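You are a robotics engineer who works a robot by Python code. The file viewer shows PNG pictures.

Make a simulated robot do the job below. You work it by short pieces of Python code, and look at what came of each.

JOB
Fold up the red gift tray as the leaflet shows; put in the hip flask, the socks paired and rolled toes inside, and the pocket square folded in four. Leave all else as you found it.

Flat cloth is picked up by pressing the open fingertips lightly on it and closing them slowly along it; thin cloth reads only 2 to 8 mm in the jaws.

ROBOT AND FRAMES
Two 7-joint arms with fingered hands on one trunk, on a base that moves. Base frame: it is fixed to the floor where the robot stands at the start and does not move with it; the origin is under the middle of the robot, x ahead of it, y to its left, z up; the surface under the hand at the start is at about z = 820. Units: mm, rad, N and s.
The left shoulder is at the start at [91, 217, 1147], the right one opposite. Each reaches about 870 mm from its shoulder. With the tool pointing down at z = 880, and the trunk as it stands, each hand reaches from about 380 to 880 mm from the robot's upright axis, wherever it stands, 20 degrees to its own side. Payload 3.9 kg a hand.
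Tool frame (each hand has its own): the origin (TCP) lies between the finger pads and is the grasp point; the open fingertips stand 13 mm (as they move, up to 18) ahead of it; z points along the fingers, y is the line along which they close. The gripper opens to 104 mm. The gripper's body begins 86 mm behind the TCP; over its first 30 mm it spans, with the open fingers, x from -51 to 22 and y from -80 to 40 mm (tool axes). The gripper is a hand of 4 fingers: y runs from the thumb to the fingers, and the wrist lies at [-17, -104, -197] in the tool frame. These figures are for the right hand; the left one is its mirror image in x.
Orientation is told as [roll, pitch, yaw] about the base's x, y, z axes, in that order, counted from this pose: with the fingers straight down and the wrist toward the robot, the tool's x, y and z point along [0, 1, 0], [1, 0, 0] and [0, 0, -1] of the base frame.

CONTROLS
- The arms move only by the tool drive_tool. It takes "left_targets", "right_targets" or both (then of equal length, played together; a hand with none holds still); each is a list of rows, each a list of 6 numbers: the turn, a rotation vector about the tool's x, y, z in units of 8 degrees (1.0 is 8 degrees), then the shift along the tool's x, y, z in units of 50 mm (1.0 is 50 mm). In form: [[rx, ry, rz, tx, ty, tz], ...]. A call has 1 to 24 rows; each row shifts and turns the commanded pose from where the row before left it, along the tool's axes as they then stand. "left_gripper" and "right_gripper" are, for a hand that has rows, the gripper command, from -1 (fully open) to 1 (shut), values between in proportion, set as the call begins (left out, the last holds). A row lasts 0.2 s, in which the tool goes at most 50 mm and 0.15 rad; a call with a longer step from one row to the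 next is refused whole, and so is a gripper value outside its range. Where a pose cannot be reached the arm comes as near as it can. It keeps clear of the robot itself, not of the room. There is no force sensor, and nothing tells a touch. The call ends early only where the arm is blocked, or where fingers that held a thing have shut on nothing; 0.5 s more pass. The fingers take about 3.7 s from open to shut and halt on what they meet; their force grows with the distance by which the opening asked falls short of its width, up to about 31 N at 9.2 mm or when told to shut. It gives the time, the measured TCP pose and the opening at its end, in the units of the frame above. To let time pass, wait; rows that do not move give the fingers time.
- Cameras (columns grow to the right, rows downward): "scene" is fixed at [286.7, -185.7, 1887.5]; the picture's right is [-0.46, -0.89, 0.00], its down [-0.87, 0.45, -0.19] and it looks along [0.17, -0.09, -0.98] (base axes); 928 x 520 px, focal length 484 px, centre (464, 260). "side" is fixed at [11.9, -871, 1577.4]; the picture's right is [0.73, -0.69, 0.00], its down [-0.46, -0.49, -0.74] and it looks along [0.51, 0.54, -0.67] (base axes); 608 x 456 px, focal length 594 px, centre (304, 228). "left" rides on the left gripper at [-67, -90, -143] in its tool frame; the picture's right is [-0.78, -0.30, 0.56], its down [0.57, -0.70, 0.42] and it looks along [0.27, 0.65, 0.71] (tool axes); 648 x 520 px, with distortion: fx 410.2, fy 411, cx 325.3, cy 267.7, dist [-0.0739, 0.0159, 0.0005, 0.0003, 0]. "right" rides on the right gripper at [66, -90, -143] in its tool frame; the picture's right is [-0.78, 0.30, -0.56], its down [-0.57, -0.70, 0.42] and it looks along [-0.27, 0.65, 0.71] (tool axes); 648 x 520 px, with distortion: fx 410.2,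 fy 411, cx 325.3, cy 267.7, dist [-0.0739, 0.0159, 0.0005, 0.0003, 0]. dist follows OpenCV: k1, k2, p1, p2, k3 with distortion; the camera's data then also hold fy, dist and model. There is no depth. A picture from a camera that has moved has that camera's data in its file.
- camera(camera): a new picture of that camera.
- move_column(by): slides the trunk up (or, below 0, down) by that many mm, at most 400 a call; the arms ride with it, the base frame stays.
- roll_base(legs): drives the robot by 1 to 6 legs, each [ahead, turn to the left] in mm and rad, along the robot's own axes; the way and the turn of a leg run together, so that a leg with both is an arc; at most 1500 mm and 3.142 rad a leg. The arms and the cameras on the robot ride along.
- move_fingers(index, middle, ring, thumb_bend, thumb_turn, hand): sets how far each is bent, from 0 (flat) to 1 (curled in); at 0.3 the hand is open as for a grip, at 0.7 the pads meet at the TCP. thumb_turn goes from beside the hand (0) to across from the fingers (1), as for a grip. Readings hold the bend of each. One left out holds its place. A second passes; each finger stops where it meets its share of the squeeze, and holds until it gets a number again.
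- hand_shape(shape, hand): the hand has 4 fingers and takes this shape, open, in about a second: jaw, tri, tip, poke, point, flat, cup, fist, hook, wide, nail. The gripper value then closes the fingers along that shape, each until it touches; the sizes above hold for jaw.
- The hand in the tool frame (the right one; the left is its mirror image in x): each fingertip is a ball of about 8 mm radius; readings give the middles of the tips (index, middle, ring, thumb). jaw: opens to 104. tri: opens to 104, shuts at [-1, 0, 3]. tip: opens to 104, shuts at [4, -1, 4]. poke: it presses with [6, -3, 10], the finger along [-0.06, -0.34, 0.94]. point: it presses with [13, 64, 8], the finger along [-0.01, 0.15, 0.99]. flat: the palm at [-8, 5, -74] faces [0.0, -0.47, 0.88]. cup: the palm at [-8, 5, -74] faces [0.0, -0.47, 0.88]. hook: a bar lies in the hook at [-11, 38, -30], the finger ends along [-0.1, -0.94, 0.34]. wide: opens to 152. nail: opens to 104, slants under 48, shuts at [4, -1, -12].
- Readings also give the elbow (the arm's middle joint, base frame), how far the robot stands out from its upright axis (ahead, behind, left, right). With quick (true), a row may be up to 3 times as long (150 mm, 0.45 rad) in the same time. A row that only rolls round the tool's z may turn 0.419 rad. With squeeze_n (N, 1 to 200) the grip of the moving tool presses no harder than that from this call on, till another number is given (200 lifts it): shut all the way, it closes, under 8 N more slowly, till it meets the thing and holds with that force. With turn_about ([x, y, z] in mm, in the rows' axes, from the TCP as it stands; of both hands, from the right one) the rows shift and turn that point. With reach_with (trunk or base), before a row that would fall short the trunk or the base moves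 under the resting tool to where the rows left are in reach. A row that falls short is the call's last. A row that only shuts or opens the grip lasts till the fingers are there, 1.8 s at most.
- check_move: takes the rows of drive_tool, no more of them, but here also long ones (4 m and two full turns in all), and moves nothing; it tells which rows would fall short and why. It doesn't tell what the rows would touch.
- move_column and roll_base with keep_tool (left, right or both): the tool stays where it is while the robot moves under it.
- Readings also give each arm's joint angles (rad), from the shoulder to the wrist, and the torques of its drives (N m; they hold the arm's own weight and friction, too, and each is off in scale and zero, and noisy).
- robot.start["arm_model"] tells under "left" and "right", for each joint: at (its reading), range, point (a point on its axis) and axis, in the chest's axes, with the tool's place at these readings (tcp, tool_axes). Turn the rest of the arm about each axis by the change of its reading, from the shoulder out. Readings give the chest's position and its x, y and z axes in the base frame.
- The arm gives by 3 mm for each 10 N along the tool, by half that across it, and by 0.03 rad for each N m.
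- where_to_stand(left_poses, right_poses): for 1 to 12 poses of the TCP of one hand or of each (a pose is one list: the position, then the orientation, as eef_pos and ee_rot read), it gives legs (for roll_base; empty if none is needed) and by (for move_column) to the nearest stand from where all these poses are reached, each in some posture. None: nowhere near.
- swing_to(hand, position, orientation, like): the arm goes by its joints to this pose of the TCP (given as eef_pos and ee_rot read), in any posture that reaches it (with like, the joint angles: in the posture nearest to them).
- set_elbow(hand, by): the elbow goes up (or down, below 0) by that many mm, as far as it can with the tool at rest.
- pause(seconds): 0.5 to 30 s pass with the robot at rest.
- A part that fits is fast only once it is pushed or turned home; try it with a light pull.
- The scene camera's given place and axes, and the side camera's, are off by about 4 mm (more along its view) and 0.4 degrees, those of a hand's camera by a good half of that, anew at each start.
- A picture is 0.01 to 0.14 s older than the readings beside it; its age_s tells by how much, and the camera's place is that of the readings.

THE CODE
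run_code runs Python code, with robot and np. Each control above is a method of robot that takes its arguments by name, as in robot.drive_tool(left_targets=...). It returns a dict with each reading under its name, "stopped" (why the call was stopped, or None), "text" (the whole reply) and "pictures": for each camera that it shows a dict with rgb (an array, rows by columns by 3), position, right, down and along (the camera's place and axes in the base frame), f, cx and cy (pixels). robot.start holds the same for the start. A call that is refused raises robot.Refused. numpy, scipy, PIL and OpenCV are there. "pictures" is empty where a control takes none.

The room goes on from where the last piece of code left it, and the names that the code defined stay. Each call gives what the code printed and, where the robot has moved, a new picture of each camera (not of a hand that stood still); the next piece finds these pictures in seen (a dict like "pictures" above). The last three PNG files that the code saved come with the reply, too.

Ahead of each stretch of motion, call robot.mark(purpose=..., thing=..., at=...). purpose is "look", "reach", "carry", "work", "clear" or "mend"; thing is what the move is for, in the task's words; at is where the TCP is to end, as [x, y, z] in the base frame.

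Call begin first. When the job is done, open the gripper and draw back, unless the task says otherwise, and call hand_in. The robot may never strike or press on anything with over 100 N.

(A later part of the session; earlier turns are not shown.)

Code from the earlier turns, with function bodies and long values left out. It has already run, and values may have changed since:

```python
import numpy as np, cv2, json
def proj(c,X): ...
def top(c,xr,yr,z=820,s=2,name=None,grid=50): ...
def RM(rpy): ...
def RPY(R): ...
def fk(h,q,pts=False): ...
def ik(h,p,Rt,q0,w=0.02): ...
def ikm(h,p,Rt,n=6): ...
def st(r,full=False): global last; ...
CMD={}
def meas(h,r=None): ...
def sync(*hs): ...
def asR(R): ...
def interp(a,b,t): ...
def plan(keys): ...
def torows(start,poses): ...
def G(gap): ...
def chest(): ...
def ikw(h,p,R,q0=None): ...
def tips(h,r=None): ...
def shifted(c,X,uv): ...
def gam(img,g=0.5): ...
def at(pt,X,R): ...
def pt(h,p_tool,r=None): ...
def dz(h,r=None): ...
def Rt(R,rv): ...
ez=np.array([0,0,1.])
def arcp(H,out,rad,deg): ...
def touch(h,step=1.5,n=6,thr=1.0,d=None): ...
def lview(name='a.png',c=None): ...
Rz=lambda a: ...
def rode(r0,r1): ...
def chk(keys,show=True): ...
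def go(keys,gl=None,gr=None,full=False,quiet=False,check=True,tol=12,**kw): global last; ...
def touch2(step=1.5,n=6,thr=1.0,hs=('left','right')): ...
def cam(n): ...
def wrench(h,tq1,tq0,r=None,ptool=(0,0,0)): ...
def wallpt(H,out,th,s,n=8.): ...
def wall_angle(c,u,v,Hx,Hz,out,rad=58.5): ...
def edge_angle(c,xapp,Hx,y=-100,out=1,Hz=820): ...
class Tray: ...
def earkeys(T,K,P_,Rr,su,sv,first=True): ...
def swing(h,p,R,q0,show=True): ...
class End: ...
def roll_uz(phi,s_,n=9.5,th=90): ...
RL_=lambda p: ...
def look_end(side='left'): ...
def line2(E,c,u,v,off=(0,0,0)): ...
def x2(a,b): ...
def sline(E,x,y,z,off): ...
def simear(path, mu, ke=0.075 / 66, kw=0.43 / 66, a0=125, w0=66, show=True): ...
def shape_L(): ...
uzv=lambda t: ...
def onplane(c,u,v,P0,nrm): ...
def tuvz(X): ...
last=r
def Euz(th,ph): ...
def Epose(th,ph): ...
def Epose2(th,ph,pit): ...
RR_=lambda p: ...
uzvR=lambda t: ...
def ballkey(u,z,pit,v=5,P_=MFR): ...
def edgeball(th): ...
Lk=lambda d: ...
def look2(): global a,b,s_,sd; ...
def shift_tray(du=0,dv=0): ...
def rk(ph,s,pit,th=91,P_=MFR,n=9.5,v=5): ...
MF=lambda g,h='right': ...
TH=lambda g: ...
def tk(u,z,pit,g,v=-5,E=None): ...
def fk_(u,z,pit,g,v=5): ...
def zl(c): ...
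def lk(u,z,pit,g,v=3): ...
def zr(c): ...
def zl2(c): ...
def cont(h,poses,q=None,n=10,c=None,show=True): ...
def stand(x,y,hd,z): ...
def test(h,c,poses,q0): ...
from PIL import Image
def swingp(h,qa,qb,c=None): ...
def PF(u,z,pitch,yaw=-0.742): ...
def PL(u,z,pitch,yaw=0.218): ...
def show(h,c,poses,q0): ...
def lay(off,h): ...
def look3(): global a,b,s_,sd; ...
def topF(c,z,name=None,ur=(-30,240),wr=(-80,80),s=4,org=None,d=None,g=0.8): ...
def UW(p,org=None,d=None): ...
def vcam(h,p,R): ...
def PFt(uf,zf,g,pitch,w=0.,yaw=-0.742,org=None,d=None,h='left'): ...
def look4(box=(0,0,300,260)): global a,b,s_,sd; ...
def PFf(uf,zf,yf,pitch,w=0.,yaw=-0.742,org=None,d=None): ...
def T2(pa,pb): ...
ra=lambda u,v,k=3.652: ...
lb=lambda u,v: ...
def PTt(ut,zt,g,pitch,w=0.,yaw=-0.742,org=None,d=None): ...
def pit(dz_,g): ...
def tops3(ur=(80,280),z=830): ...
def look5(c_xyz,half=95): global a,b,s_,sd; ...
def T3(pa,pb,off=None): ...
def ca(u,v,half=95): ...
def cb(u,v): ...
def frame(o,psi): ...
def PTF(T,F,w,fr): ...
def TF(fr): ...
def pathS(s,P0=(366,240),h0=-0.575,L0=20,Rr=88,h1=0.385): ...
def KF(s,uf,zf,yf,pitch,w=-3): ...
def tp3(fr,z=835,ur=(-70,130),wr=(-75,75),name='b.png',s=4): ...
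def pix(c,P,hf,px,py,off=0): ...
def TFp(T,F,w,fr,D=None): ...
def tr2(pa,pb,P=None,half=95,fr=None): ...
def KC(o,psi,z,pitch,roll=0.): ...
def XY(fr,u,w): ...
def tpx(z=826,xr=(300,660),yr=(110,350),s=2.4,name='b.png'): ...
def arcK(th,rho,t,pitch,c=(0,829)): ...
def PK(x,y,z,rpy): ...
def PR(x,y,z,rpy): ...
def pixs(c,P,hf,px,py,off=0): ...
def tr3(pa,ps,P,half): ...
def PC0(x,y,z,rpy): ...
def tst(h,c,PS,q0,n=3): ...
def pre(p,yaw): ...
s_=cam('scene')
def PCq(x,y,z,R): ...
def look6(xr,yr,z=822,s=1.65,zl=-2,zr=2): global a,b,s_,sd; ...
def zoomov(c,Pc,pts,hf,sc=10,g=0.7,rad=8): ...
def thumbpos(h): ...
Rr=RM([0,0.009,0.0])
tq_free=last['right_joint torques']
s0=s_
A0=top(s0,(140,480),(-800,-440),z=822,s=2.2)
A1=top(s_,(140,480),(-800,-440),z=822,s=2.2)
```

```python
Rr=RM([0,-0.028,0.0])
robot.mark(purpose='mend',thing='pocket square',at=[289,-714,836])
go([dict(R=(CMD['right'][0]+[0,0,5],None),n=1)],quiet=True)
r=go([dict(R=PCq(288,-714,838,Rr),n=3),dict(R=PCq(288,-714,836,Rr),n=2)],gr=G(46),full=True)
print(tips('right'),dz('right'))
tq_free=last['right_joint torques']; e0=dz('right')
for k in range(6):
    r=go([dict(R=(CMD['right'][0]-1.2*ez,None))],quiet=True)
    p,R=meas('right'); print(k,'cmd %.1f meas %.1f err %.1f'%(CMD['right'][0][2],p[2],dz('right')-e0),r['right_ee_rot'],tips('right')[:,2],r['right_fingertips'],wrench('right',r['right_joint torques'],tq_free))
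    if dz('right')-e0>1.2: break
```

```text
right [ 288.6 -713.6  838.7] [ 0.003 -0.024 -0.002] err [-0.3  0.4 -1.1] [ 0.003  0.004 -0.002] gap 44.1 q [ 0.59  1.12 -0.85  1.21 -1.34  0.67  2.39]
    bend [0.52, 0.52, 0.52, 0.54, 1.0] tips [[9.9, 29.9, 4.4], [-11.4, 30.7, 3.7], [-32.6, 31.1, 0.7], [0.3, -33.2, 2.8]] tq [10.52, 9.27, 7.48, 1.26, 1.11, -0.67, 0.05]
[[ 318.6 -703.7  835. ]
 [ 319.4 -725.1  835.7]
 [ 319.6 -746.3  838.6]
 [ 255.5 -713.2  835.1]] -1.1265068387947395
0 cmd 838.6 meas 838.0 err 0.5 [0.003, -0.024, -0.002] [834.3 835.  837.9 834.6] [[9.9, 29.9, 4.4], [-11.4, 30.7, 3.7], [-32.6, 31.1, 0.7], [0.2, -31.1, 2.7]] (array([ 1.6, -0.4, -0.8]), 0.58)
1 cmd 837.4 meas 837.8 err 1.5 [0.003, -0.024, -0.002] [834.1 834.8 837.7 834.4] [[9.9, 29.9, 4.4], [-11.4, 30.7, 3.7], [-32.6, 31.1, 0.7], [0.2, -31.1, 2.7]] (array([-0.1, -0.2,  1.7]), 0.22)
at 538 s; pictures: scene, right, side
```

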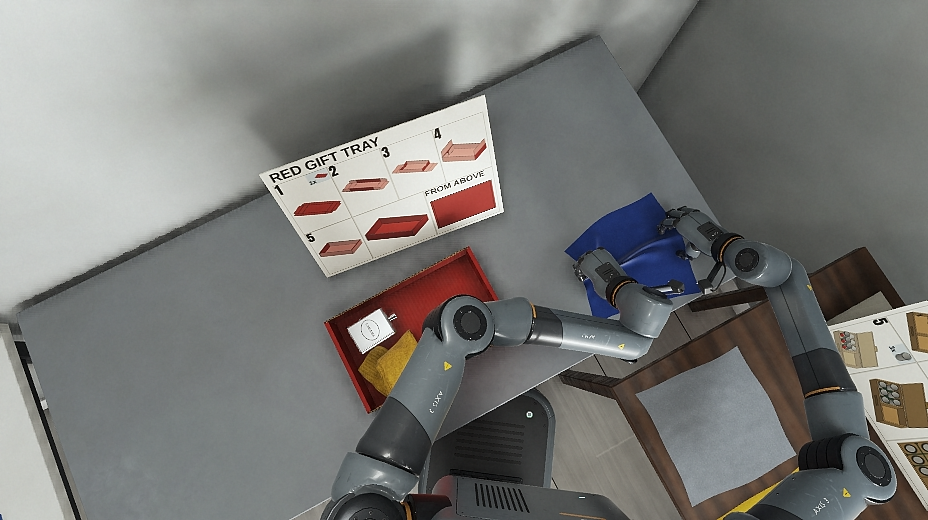

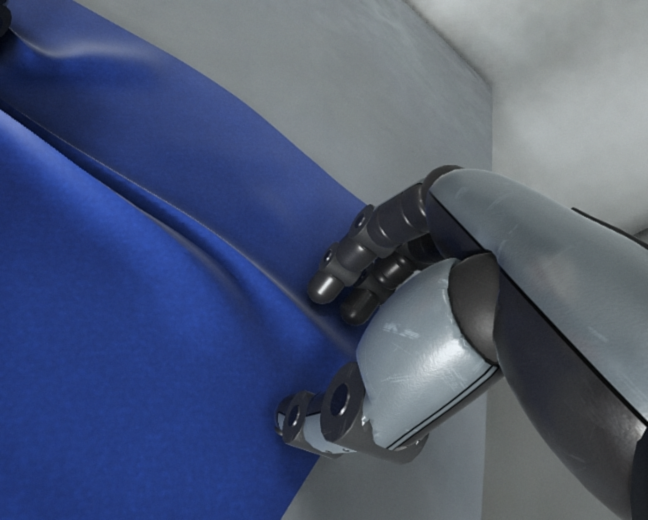

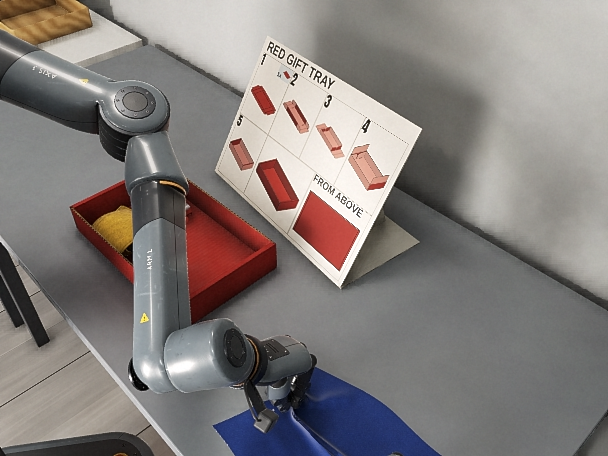

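```python
for k in range(3):
    r=go([dict(R=(CMD['right'][0]-1.2*ez,None))],quiet=True)
    p,R=meas('right'); print(k,'cmd %.1f meas %.1f err %.1f'%(CMD['right'][0][2],p[2],dz('right')),p,r['right_ee_rot'],tips('right')[:,2],r['right_fingertips'],wrench('right',r['right_joint torques'],tq_free))
    if dz('right')>2.8: break
look6((140,480),(-800,-440))
```

```text
0 cmd 836.2 meas 837.8 err 1.6 [ 288.6 -713.8  837.8] [0.003, -0.023, -0.002] [834.1 834.8 837.7 834.4] [[9.9, 29.9, 4.4], [-11.4, 30.7, 3.7], [-32.6, 31.1, 0.7], [-0.1, -31.6, 2.7]] (array([ 0.9, -0.3,  2.7]), 0.86)
1 cmd 835.0 meas 837.7 err 2.7 [ 288.8 -713.9  837.7] [0.003, -0.023, -0.004] [834.  834.7 837.6 834.3] [[9.9, 29.9, 4.4], [-11.4, 30.7, 3.7], [-32.6, 31.1, 0.7], [-0.1, -31.6, 2.7]] (array([-0.4,  0.2,  5.2]), 0.85)
2 cmd 833.8 meas 837.4 err 3.6 [ 289.3 -713.8  837.4] [0.002, -0.021, -0.003] [833.6 834.3 837.3 834. ] [[9.9, 29.9, 4.4], [-11.4, 30.7, 3.7], [-32.6, 31.1, 0.7], [-0.1, -31.6, 2.7]] (array([0.2, 0.2, 6.3]), 1.45)
at 540 s; pictures: scene, side, b.png, a.png
```

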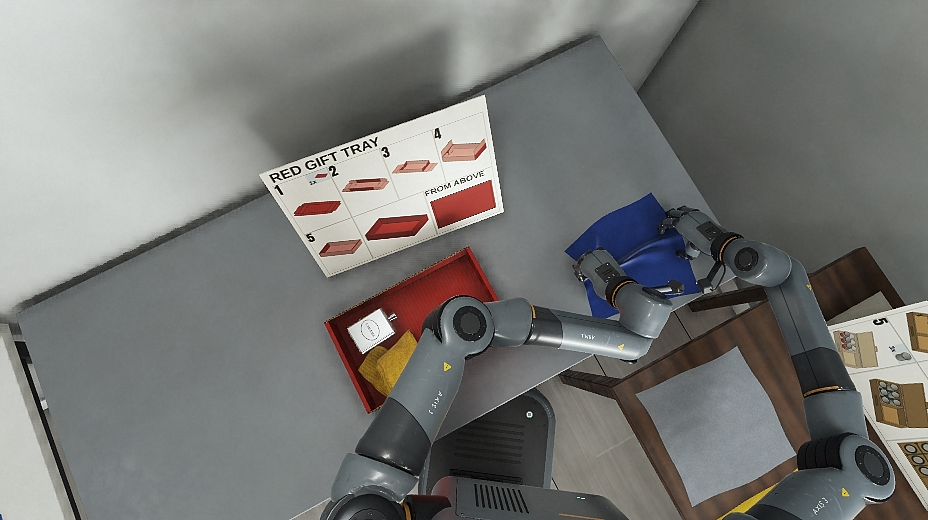

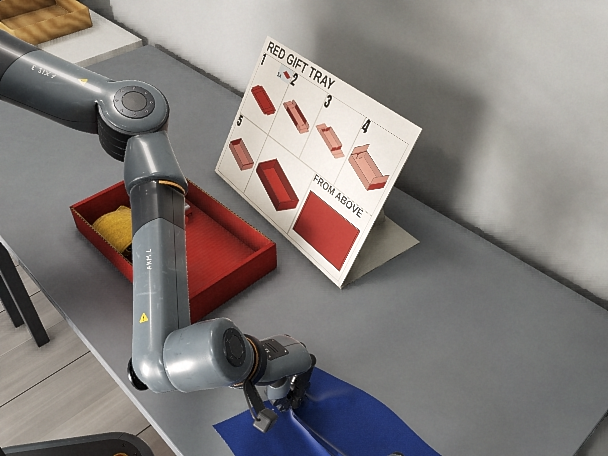

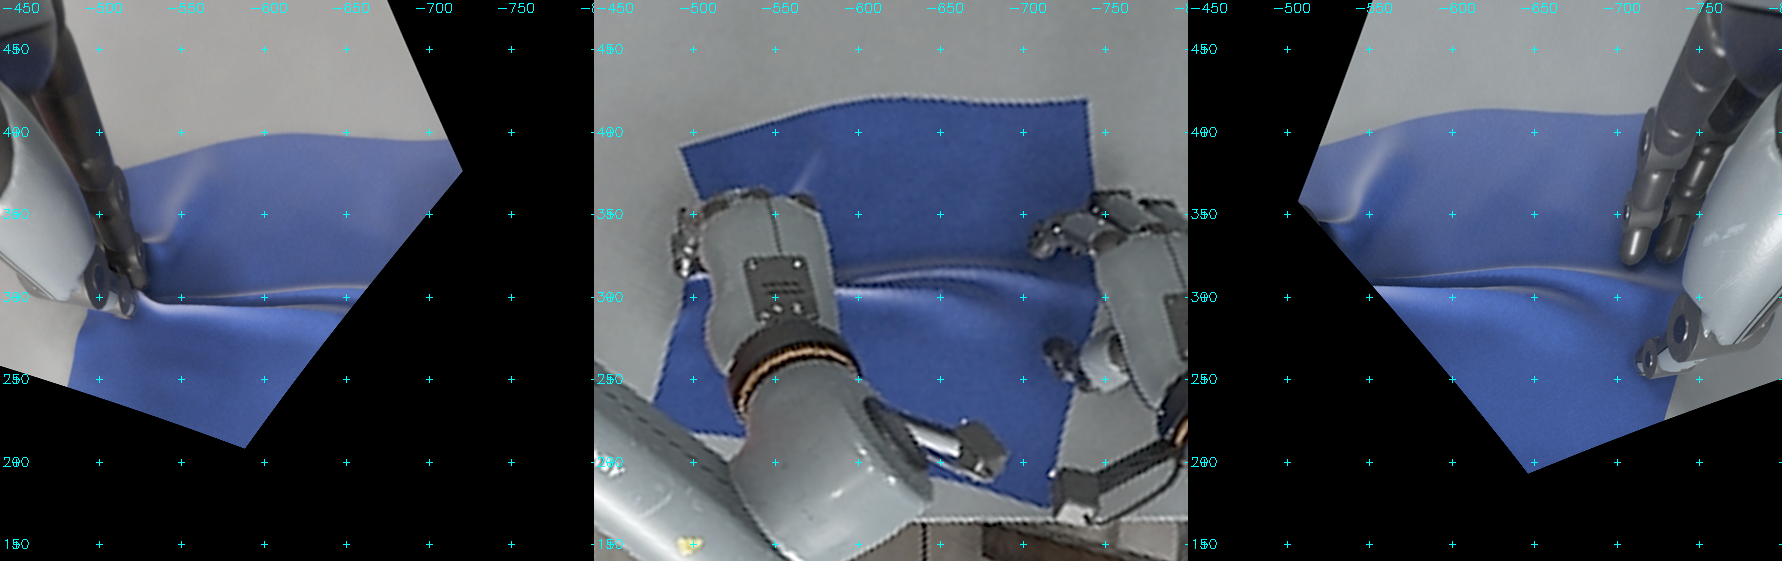

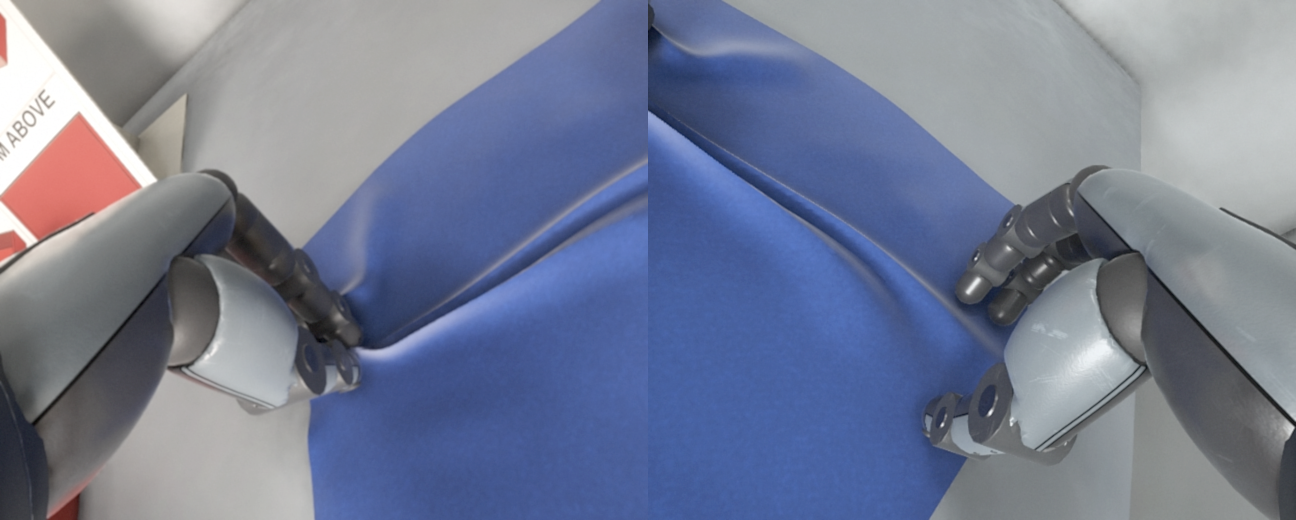

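```python
s0=s_
th=thumbpos('right')
Rr=RM([0,-0.011,0.0])
r=go([dict(R=at((0,-31.5,2.8),th+[0,0,-0.2],Rr),n=2)],full=True)
print(tips('right'),dz('right'),wrench('right',last['right_joint torques'],tq_free))
```

```text
right [ 289.7 -714.1  837.3] [-0.005 -0.007 -0.002] err [ 0.7 -0.1  4.2] [-0.005  0.004 -0.002] gap 45.6 q [ 0.61  1.12 -0.87  1.2  -1.36  0.68  2.41]
    bend [0.52, 0.52, 0.52, 0.52, 1.0] tips [[9.9, 29.9, 4.4], [-11.4, 30.7, 3.7], [-32.6, 31.1, 0.7], [-0.1, -31.6, 2.7]] tq [7.51, 8.12, 3.97, 0.68, 0.28, 0.24, -0.06]
[[ 319.7 -704.3  833.1]
 [ 320.4 -725.6  833.9]
 [ 320.7 -746.8  837. ]
 [ 258.1 -714.2  834.4]] 4.207956775430716 (array([ 1.5, -1.1,  5.8]), 1.12)
at 541 s; pictures: scene, side
```

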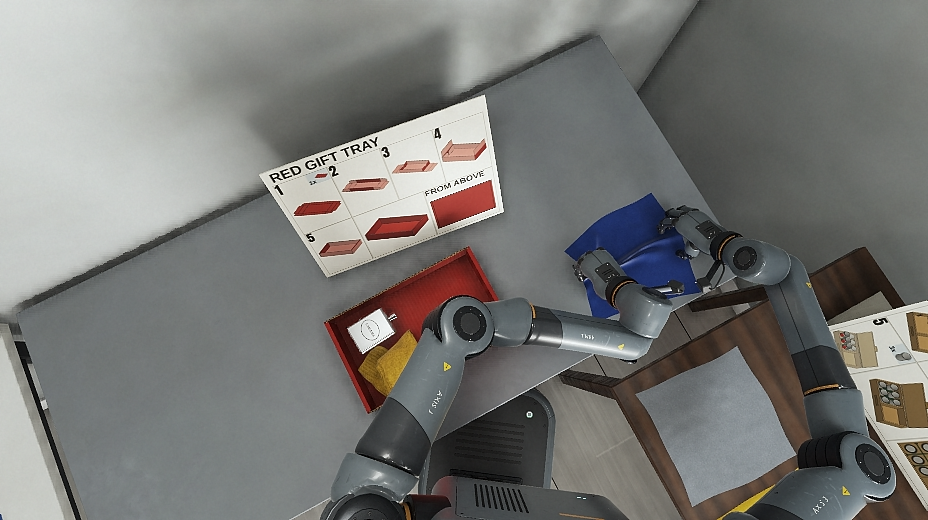

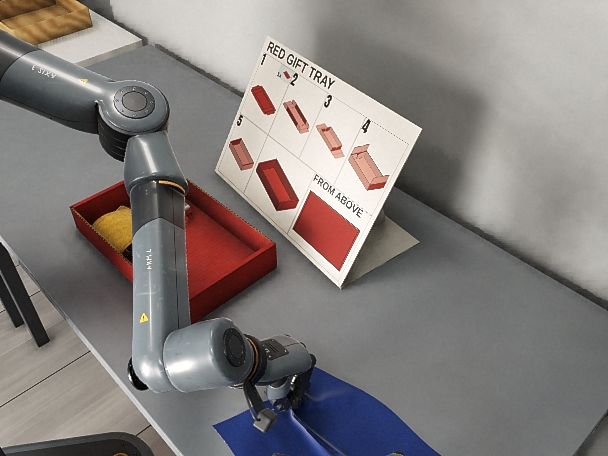

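```python
robot.mark(purpose='work',thing='pocket square',at=[289,-714,837])
def edges(c,ys,x0=150,x1=460,z=822):
    out=[]
    for y in ys:
        xs=np.arange(x0,x1,0.5); uv=np.array([proj(c,np.array([x,y,z],float)) for x in xs])
        px=cv2.remap(c['rgb'].astype(np.float32),uv[:,0:1].astype(np.float32),uv[:,1:2].astype(np.float32),cv2.INTER_LINEAR)[:,0]
        bl=(px[:,2]-px[:,0])>28
        out.append((y,xs[bl].min() if bl.any() else None,xs[bl].max() if bl.any() else None))
    return out
s0=cam('scene'); print(edges(s0,[-600,-650,-700,-710]))
try:
    r=go([dict(R=PCq(288,-714,829.4,RM([0,-0.005,0])),n=1)],quiet=True)
    print(last['right_ee_rot'],last['right_eef_pos'])
    r=go([dict(R=PCq(288,-714,829.4,RM([0,-0.006,0])),n=2),dict(R=PCq(288,-714,829.6,RM([0,-0.013,0])),n=2)],gr=G(31),full=True)
except RuntimeError as e: print(e)
print(tips('right'),dz('right'))
look6((140,480),(-800,-440)); print(edges(s_,[-600,-650,-700,-710]))
```

```text
[(-600, np.float64(259.5), np.float64(420.0)), (-650, np.float64(189.5), np.float64(420.5)), (-700, np.float64(176.0), np.float64(418.0)), (-710, np.float64(173.0), np.float64(418.0))]
[-0.003, -0.005, -0.004] [289.8, -714.0, 837.2]
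right [ 290.3 -713.5  837. ] [-0.003 -0.009 -0.003] err [1.3 0.5 3.6] [-0.003  0.004 -0.003] gap 22.3 q [ 0.61  1.11 -0.87  1.2  -1.36  0.67  2.41]
    bend [0.63, 0.62, 0.66, 0.61, 1.0] tips [[8.0, 16.4, 3.7], [-10.9, 17.9, 4.5], [-31.2, 12.7, 0.7], [0.3, -19.1, 1.3]] tq [7.36, 8.95, 4.07, 0.41, 0.18, 0.31, 0.06]
[[ 306.8 -705.6  833.4]
 [ 308.2 -724.5  832.7]
 [ 302.9 -744.7  836.5]
 [ 271.2 -713.1  835.5]] 3.587321461641409
[(-600, np.float64(258.5), np.float64(414.5)), (-650, np.float64(204.0), np.float64(413.5)), (-700, np.float64(192.0), np.float64(406.5)), (-710, np.float64(190.0), np.float64(406.0))]
at 543 s; pictures: scene, right, side, b.png, a.png
```

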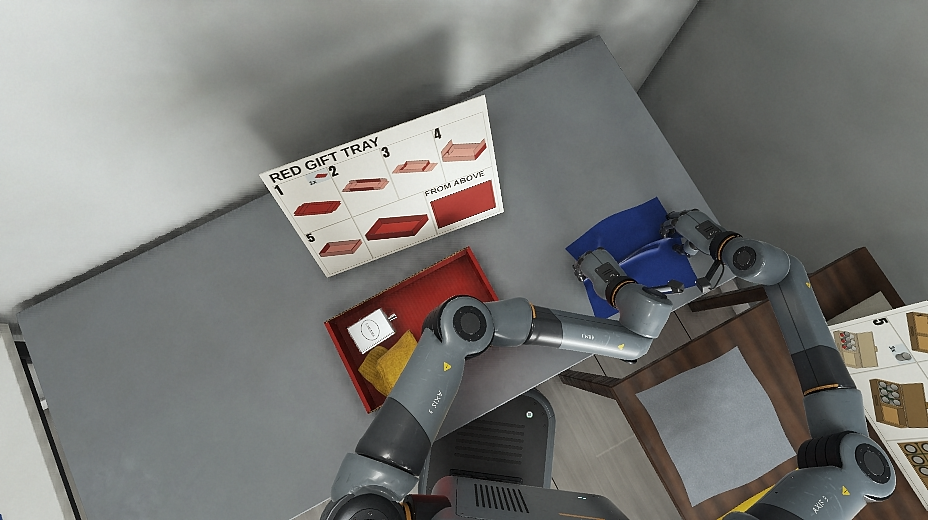

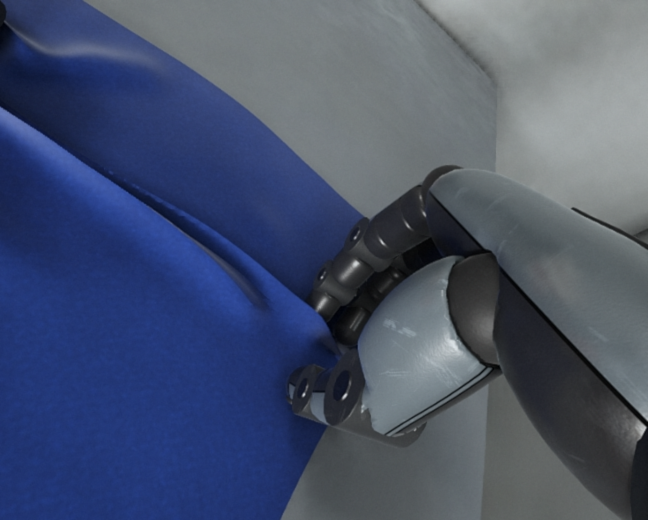

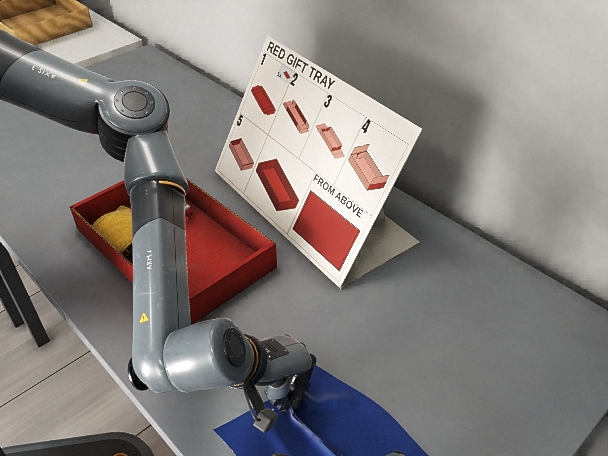

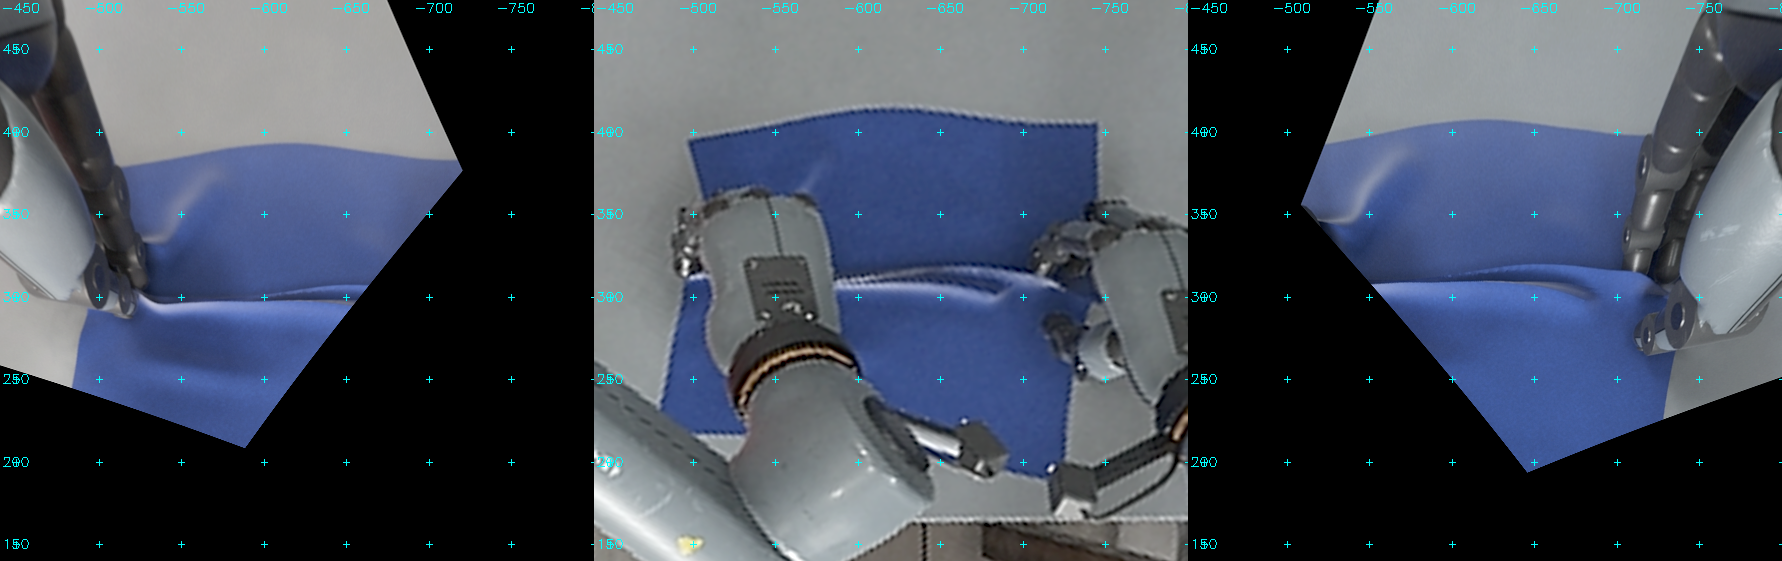

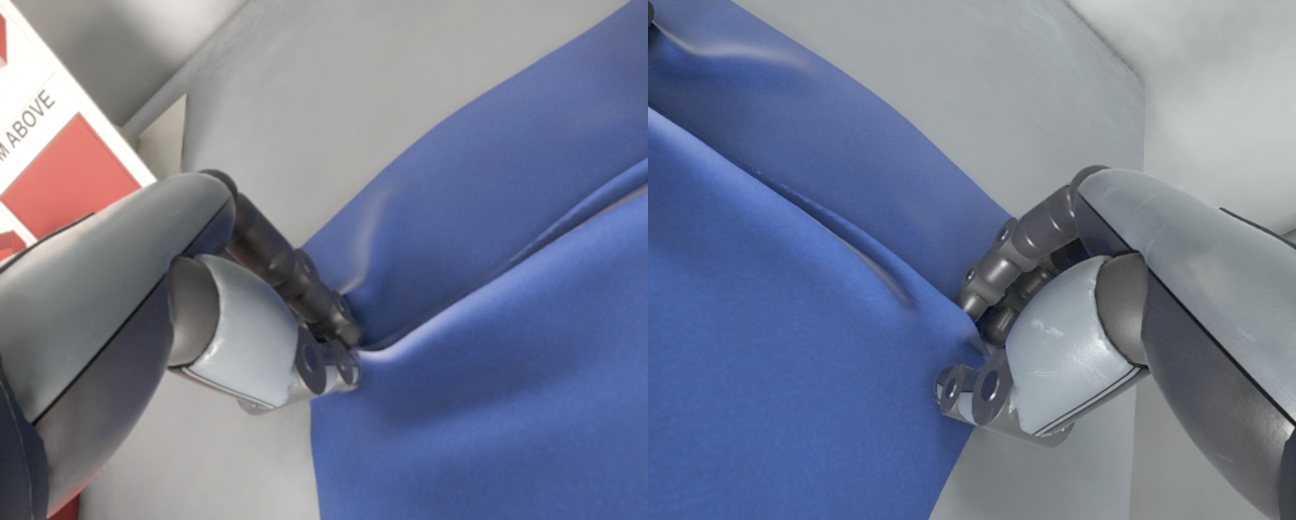

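```python
try:
    r=go([dict(R=PCq(288,-714,830.2,RM([0,-0.012,0])),n=3),dict(R=PCq(288,-714,831.2,RM([0,-0.012,0])),n=4)],gr=1,full=True,squeeze_n=7)
except RuntimeError as e: print(e)
print(tips('right'),dz('right'))
look6((140,480),(-800,-440)); print(edges(s_,[-600,-650,-700,-710]))
```

```text
right [ 289.1 -713.5  835.9] [-0.003 -0.007 -0.001] err [0.1 0.5 0.9] [-0.003  0.005 -0.001] gap 8.6 q [ 0.61  1.12 -0.87  1.2  -1.35  0.67  2.41]
    bend [0.71, 0.7, 0.7, 0.66, 1.0] tips [[6.8, 8.1, 2.4], [-10.6, 10.0, 3.4], [-29.8, 6.1, 1.0], [-0.3, -8.1, 0.9]] tq [9.49, 9.31, 5.47, 0.25, 0.47, 0.03, 0.03]
[[ 297.2 -706.7  833.5]
 [ 299.1 -724.1  832.6]
 [ 295.2 -743.3  835. ]
 [ 281.  -713.8  834.9]] 0.8882738847146356
[(-600, np.float64(259.5), np.float64(409.0)), (-650, np.float64(204.0), np.float64(406.0)), (-700, np.float64(195.5), np.float64(395.5)), (-710, np.float64(193.5), np.float64(394.0))]
at 545 s; pictures: scene, right, side, b.png, a.png
```

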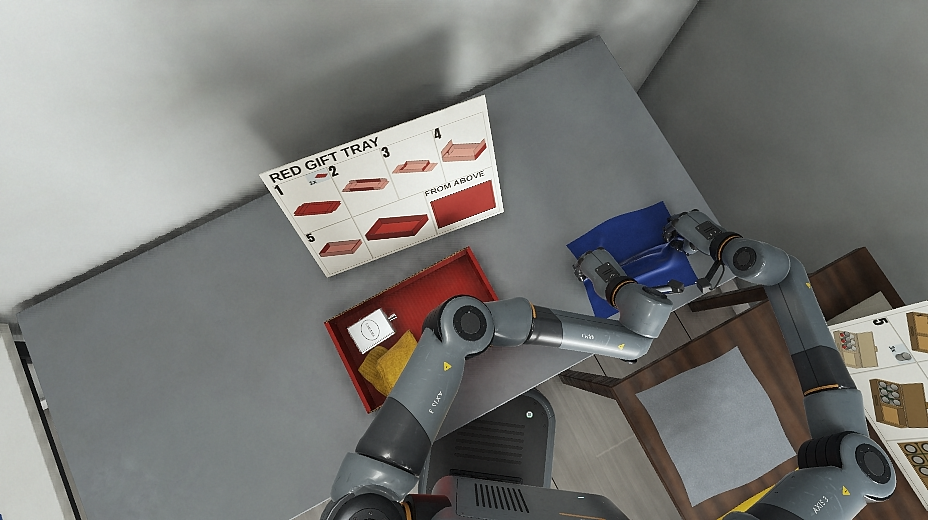

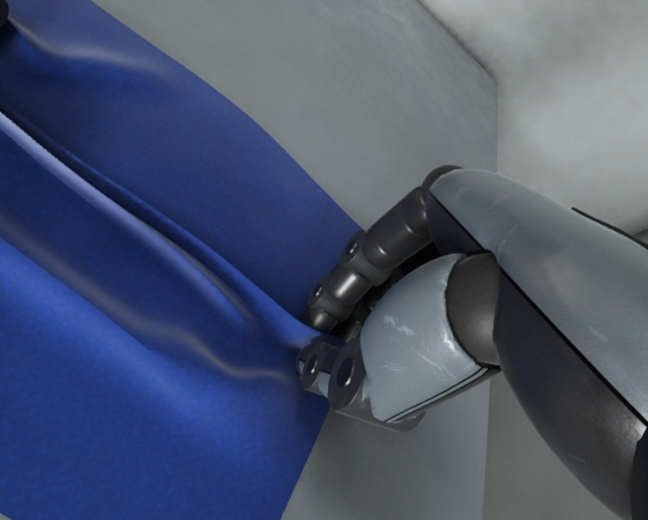

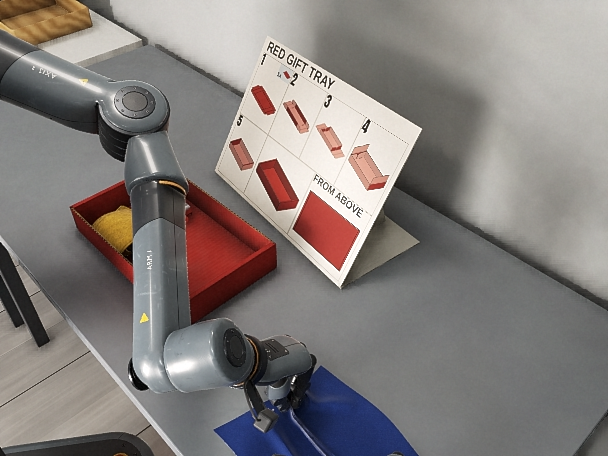

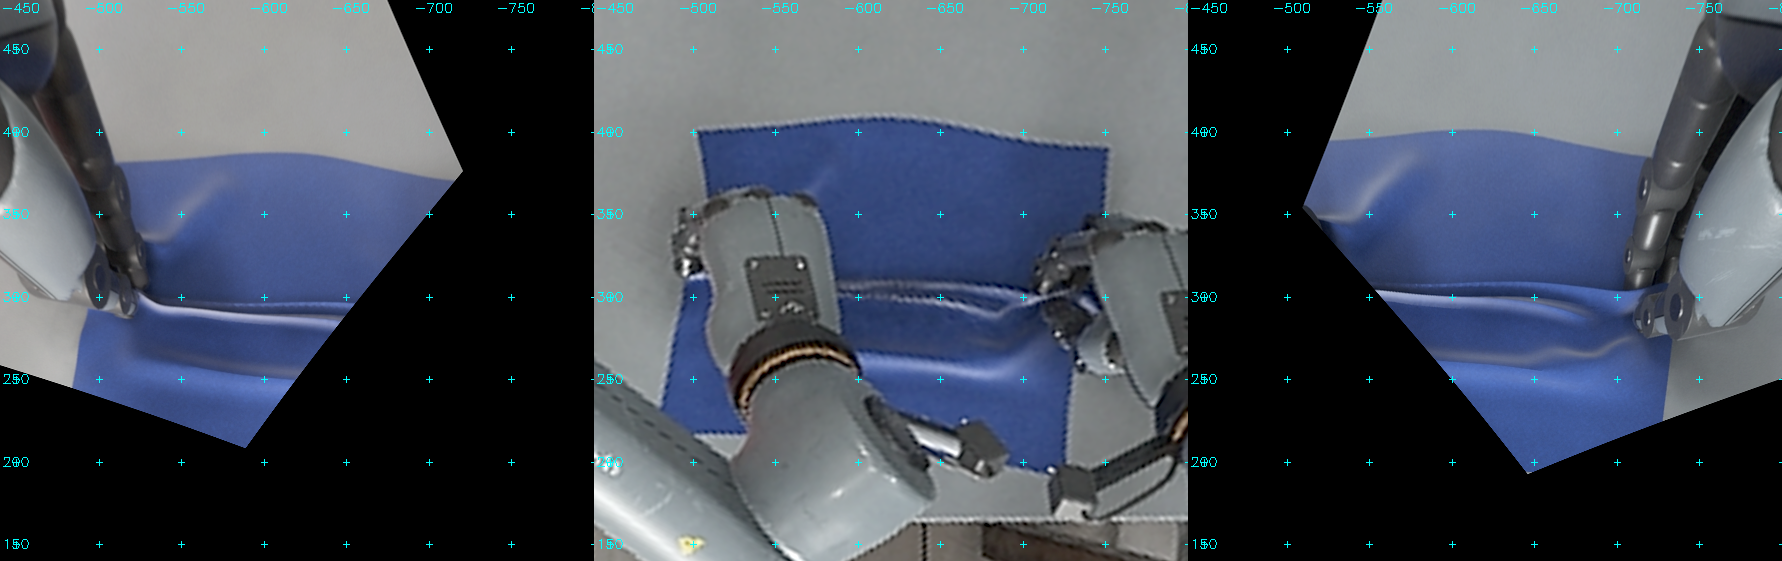

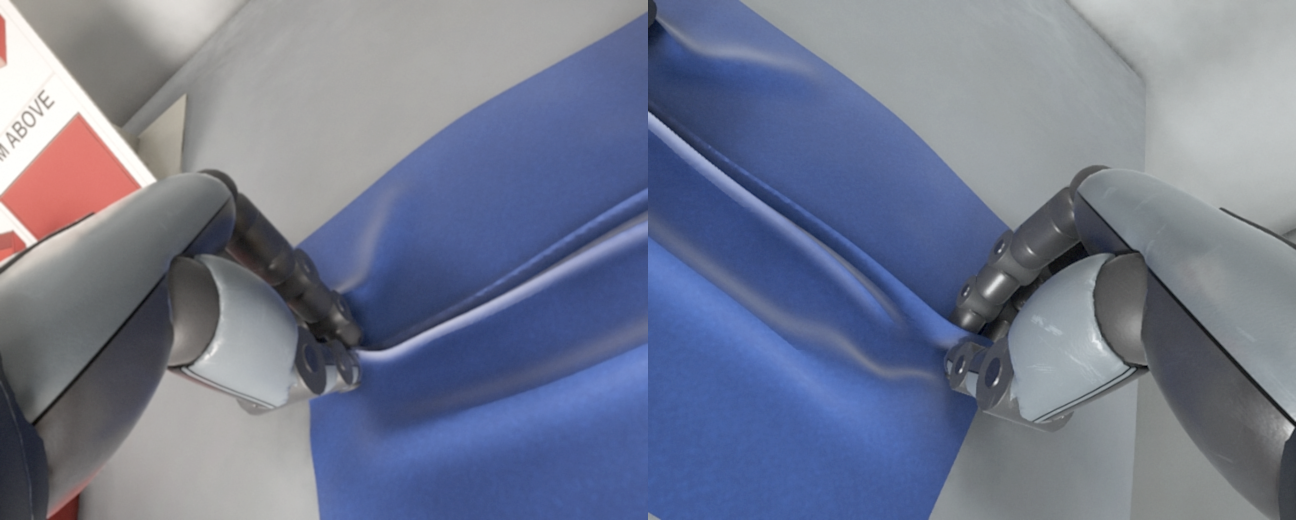

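```python
def both(xs,ys,z,pitch=0.0,half=97.9,yaw=0.0,dxl=0.0):
    # scene-frame middle of the two pinches -> poses of both hands
    R=RM([0,pitch,yaw]); u=np.array([-np.sin(yaw),np.cos(yaw)])
    return dict(L=PCq(xs+half*u[0]-16.5+dxl,ys+half*u[1]+3.3,z,R),R=PCq(xs-half*u[0]-8,ys-half*u[1]+2,z+4.0,R))
robot.mark(purpose='work',thing='pocket square',at=[float(x) for x in both(300,-560,965)['L'][0]])
k1=dict(L=(CMD['left'][0]+[0,0,10],None),R=(CMD['right'][0]+[0,0,9],None),n=2)
k2=both(305,-615,868,yaw=-0.02); k2['v']=15
print(k2)
r=go([k1,k2],full=True)
look6((140,480),(-800,-440))
```

```text
{'L': (array([ 291.45766948, -513.83957801,  871.8       ]), array([[ 0.01999867,  0.99980001,  0.        ],
       [ 0.99980001, -0.01999867,  0.        ],
       [ 0.        ,  0.        , -1.        ]])), 'R': (array([ 296.04193054, -710.90041932,  875.8       ]), array([[ 0.01999867,  0.99980001,  0.        ],
       [ 0.99980001, -0.01999867,  0.        ],
       [ 0.        ,  0.        , -1.        ]])), 'v': 15}
left [ 291.5 -515.   874. ] [ 0.003 -0.007 -0.021] err [ 0.  -1.2  2.2] [ 0.003 -0.007 -0.001] gap 0.0 q [ 1.36  0.07 -1.61  1.42  0.85 -1.68  2.3 ]
    bend [0.69, 0.71, 0.72, 0.7, 1.0] tips [[-6.7, 3.7, 5.2], [11.2, 4.5, 5.0], [29.1, 0.8, 1.3], [0.0, -10.3, 3.8]] tq [16.5, 1.8, 7.43, 0.6, -1.39, -0.46, 0.36]
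right [ 296.2 -711.   874.6] [ 0.     0.003 -0.017] err [ 0.2 -0.1 -1.2] [0.    0.003 0.003] gap 7.1 q [ 0.67  1.18 -0.88  1.26 -1.39  0.72  2.52]
    bend [0.71, 0.7, 0.71, 0.67, 1.0] tips [[6.8, 7.5, 3.2], [-10.5, 7.9, 3.8], [-30.3, 5.0, 0.8], [-0.3, -8.1, 0.9]] tq [10.67, 9.32, 7.72, 0.71, 1.2, -0.62, 0.02]
at 547 s; pictures: scene, right, left, side, b.png, a.png
```

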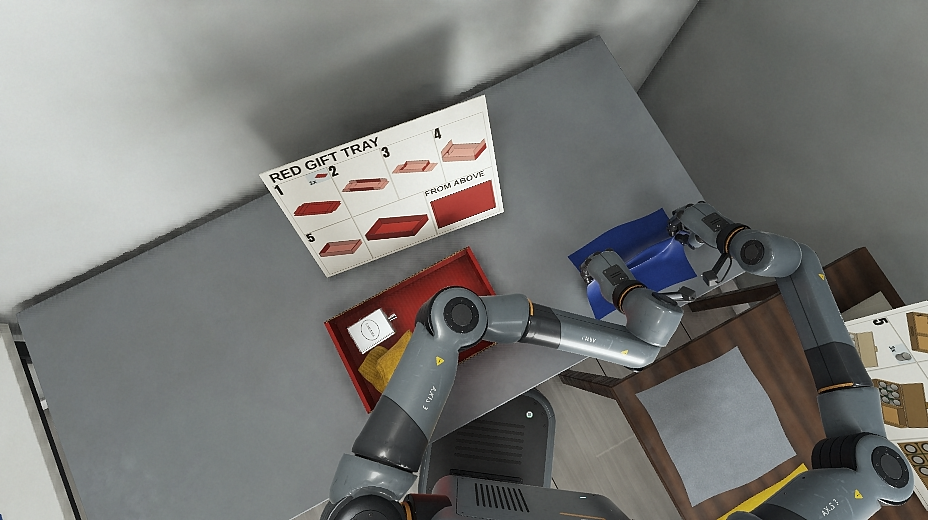

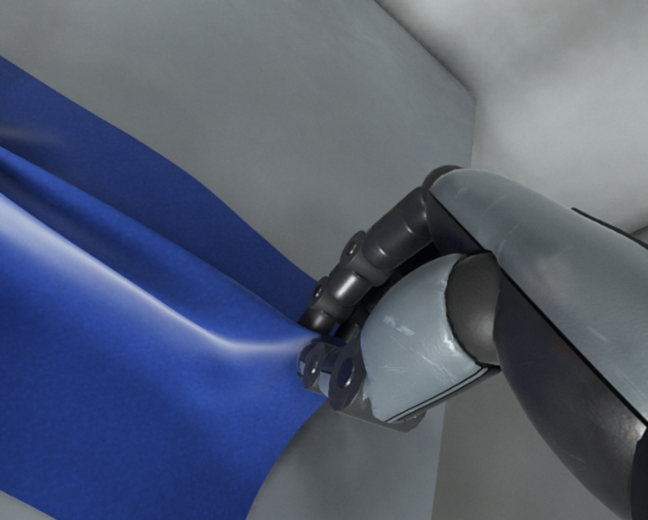

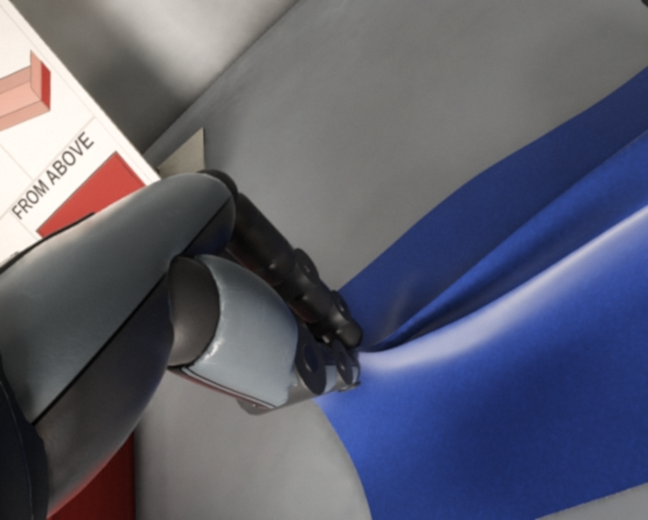

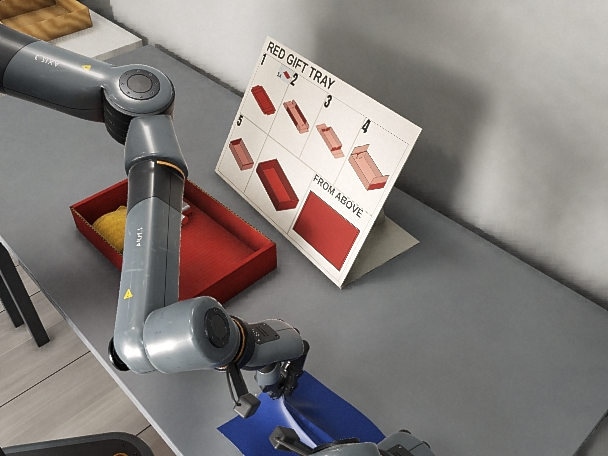

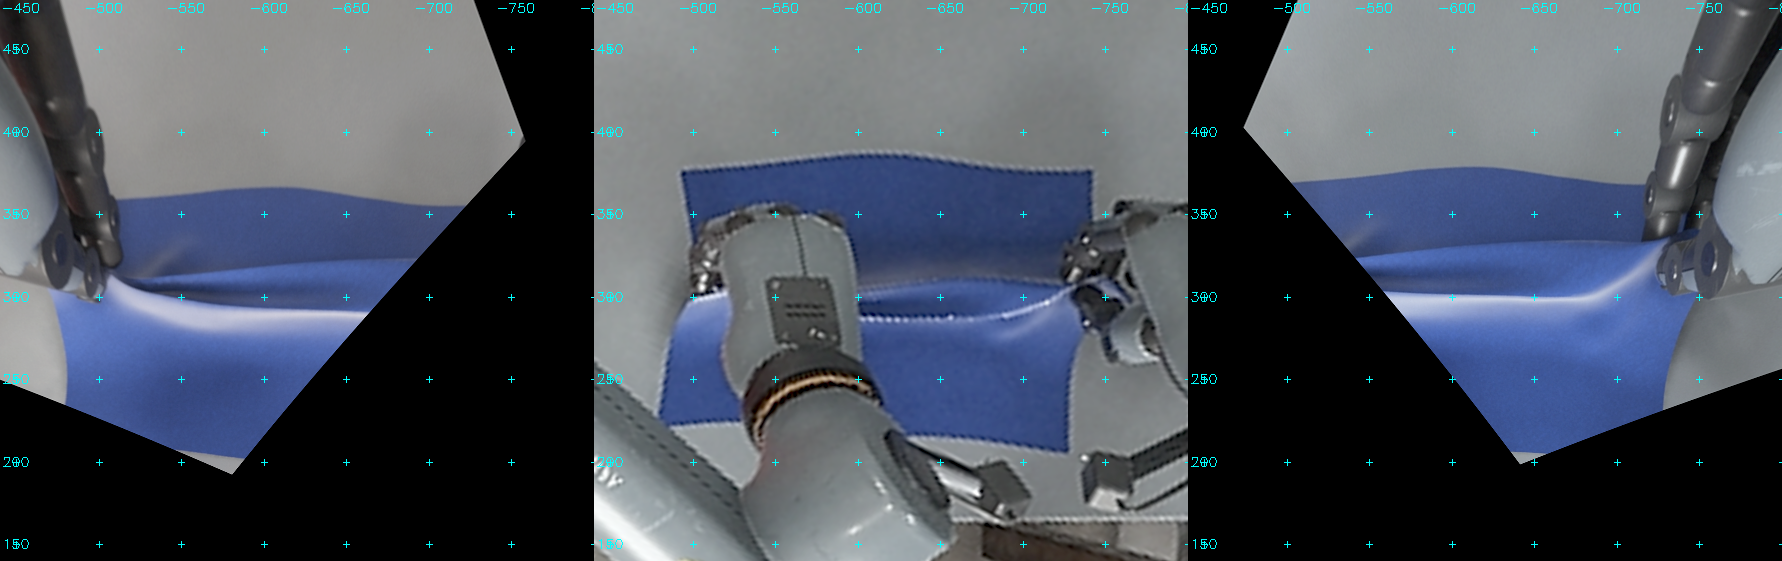

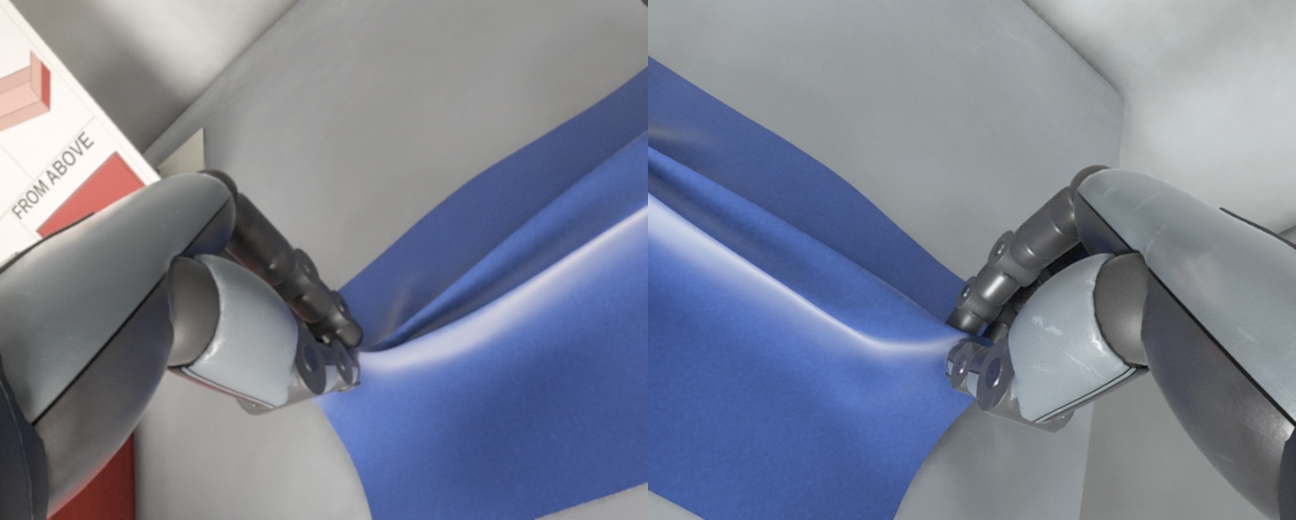

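```python
k1=both(300,-605,925); k1['v']=20
k2=both(292,-565,968); k2['v']=20
r=go([k1,k2],full=True)
a=cam('right'); b=cam('left'); s_=cam('scene'); sd=cam('side')
Image.fromarray(np.hstack([gam(b['rgb'],0.65),gam(a['rgb'],0.65)])).save('a.png')
Image.fromarray(cv2.resize(gam(sd['rgb'],0.7)[256:456,180:460],None,fx=4,fy=4,interpolation=cv2.INTER_CUBIC)).save('c.png')
```

```text
left [ 276.  -464.2  973.2] [-0.004 -0.007 -0.007] err [-0.5 -0.4  1.4] [-0.004 -0.007 -0.007] gap 0.0 q [ 1.61  0.3  -1.57  1.83  1.11 -1.78  2.47]
    bend [0.69, 0.71, 0.72, 0.7, 1.0] tips [[-6.7, 3.7, 5.2], [11.2, 4.5, 5.0], [29.1, 0.8, 1.3], [0.0, -10.3, 3.8]] tq [16.21, 3.19, 8.48, -0.87, -1.22, -0.68, 0.26]
right [ 285.1 -659.9  974.6] [-0.002  0.004 -0.002] err [ 0.1  1.  -1.2] [-0.002  0.004 -0.002] gap 7.1 q [ 0.73  1.39 -0.84  1.59 -1.43  0.81  2.79]
    bend [0.71, 0.7, 0.71, 0.67, 1.0] tips [[6.8, 7.5, 3.2], [-10.5, 7.9, 3.8], [-30.3, 5.0, 0.8], [-0.3, -8.1, 0.9]] tq [9.92, 9.16, 8.64, 0.03, 1.17, -0.68, -0.01]
at 548 s; pictures: scene, right, left, side, a.png, c.png
```

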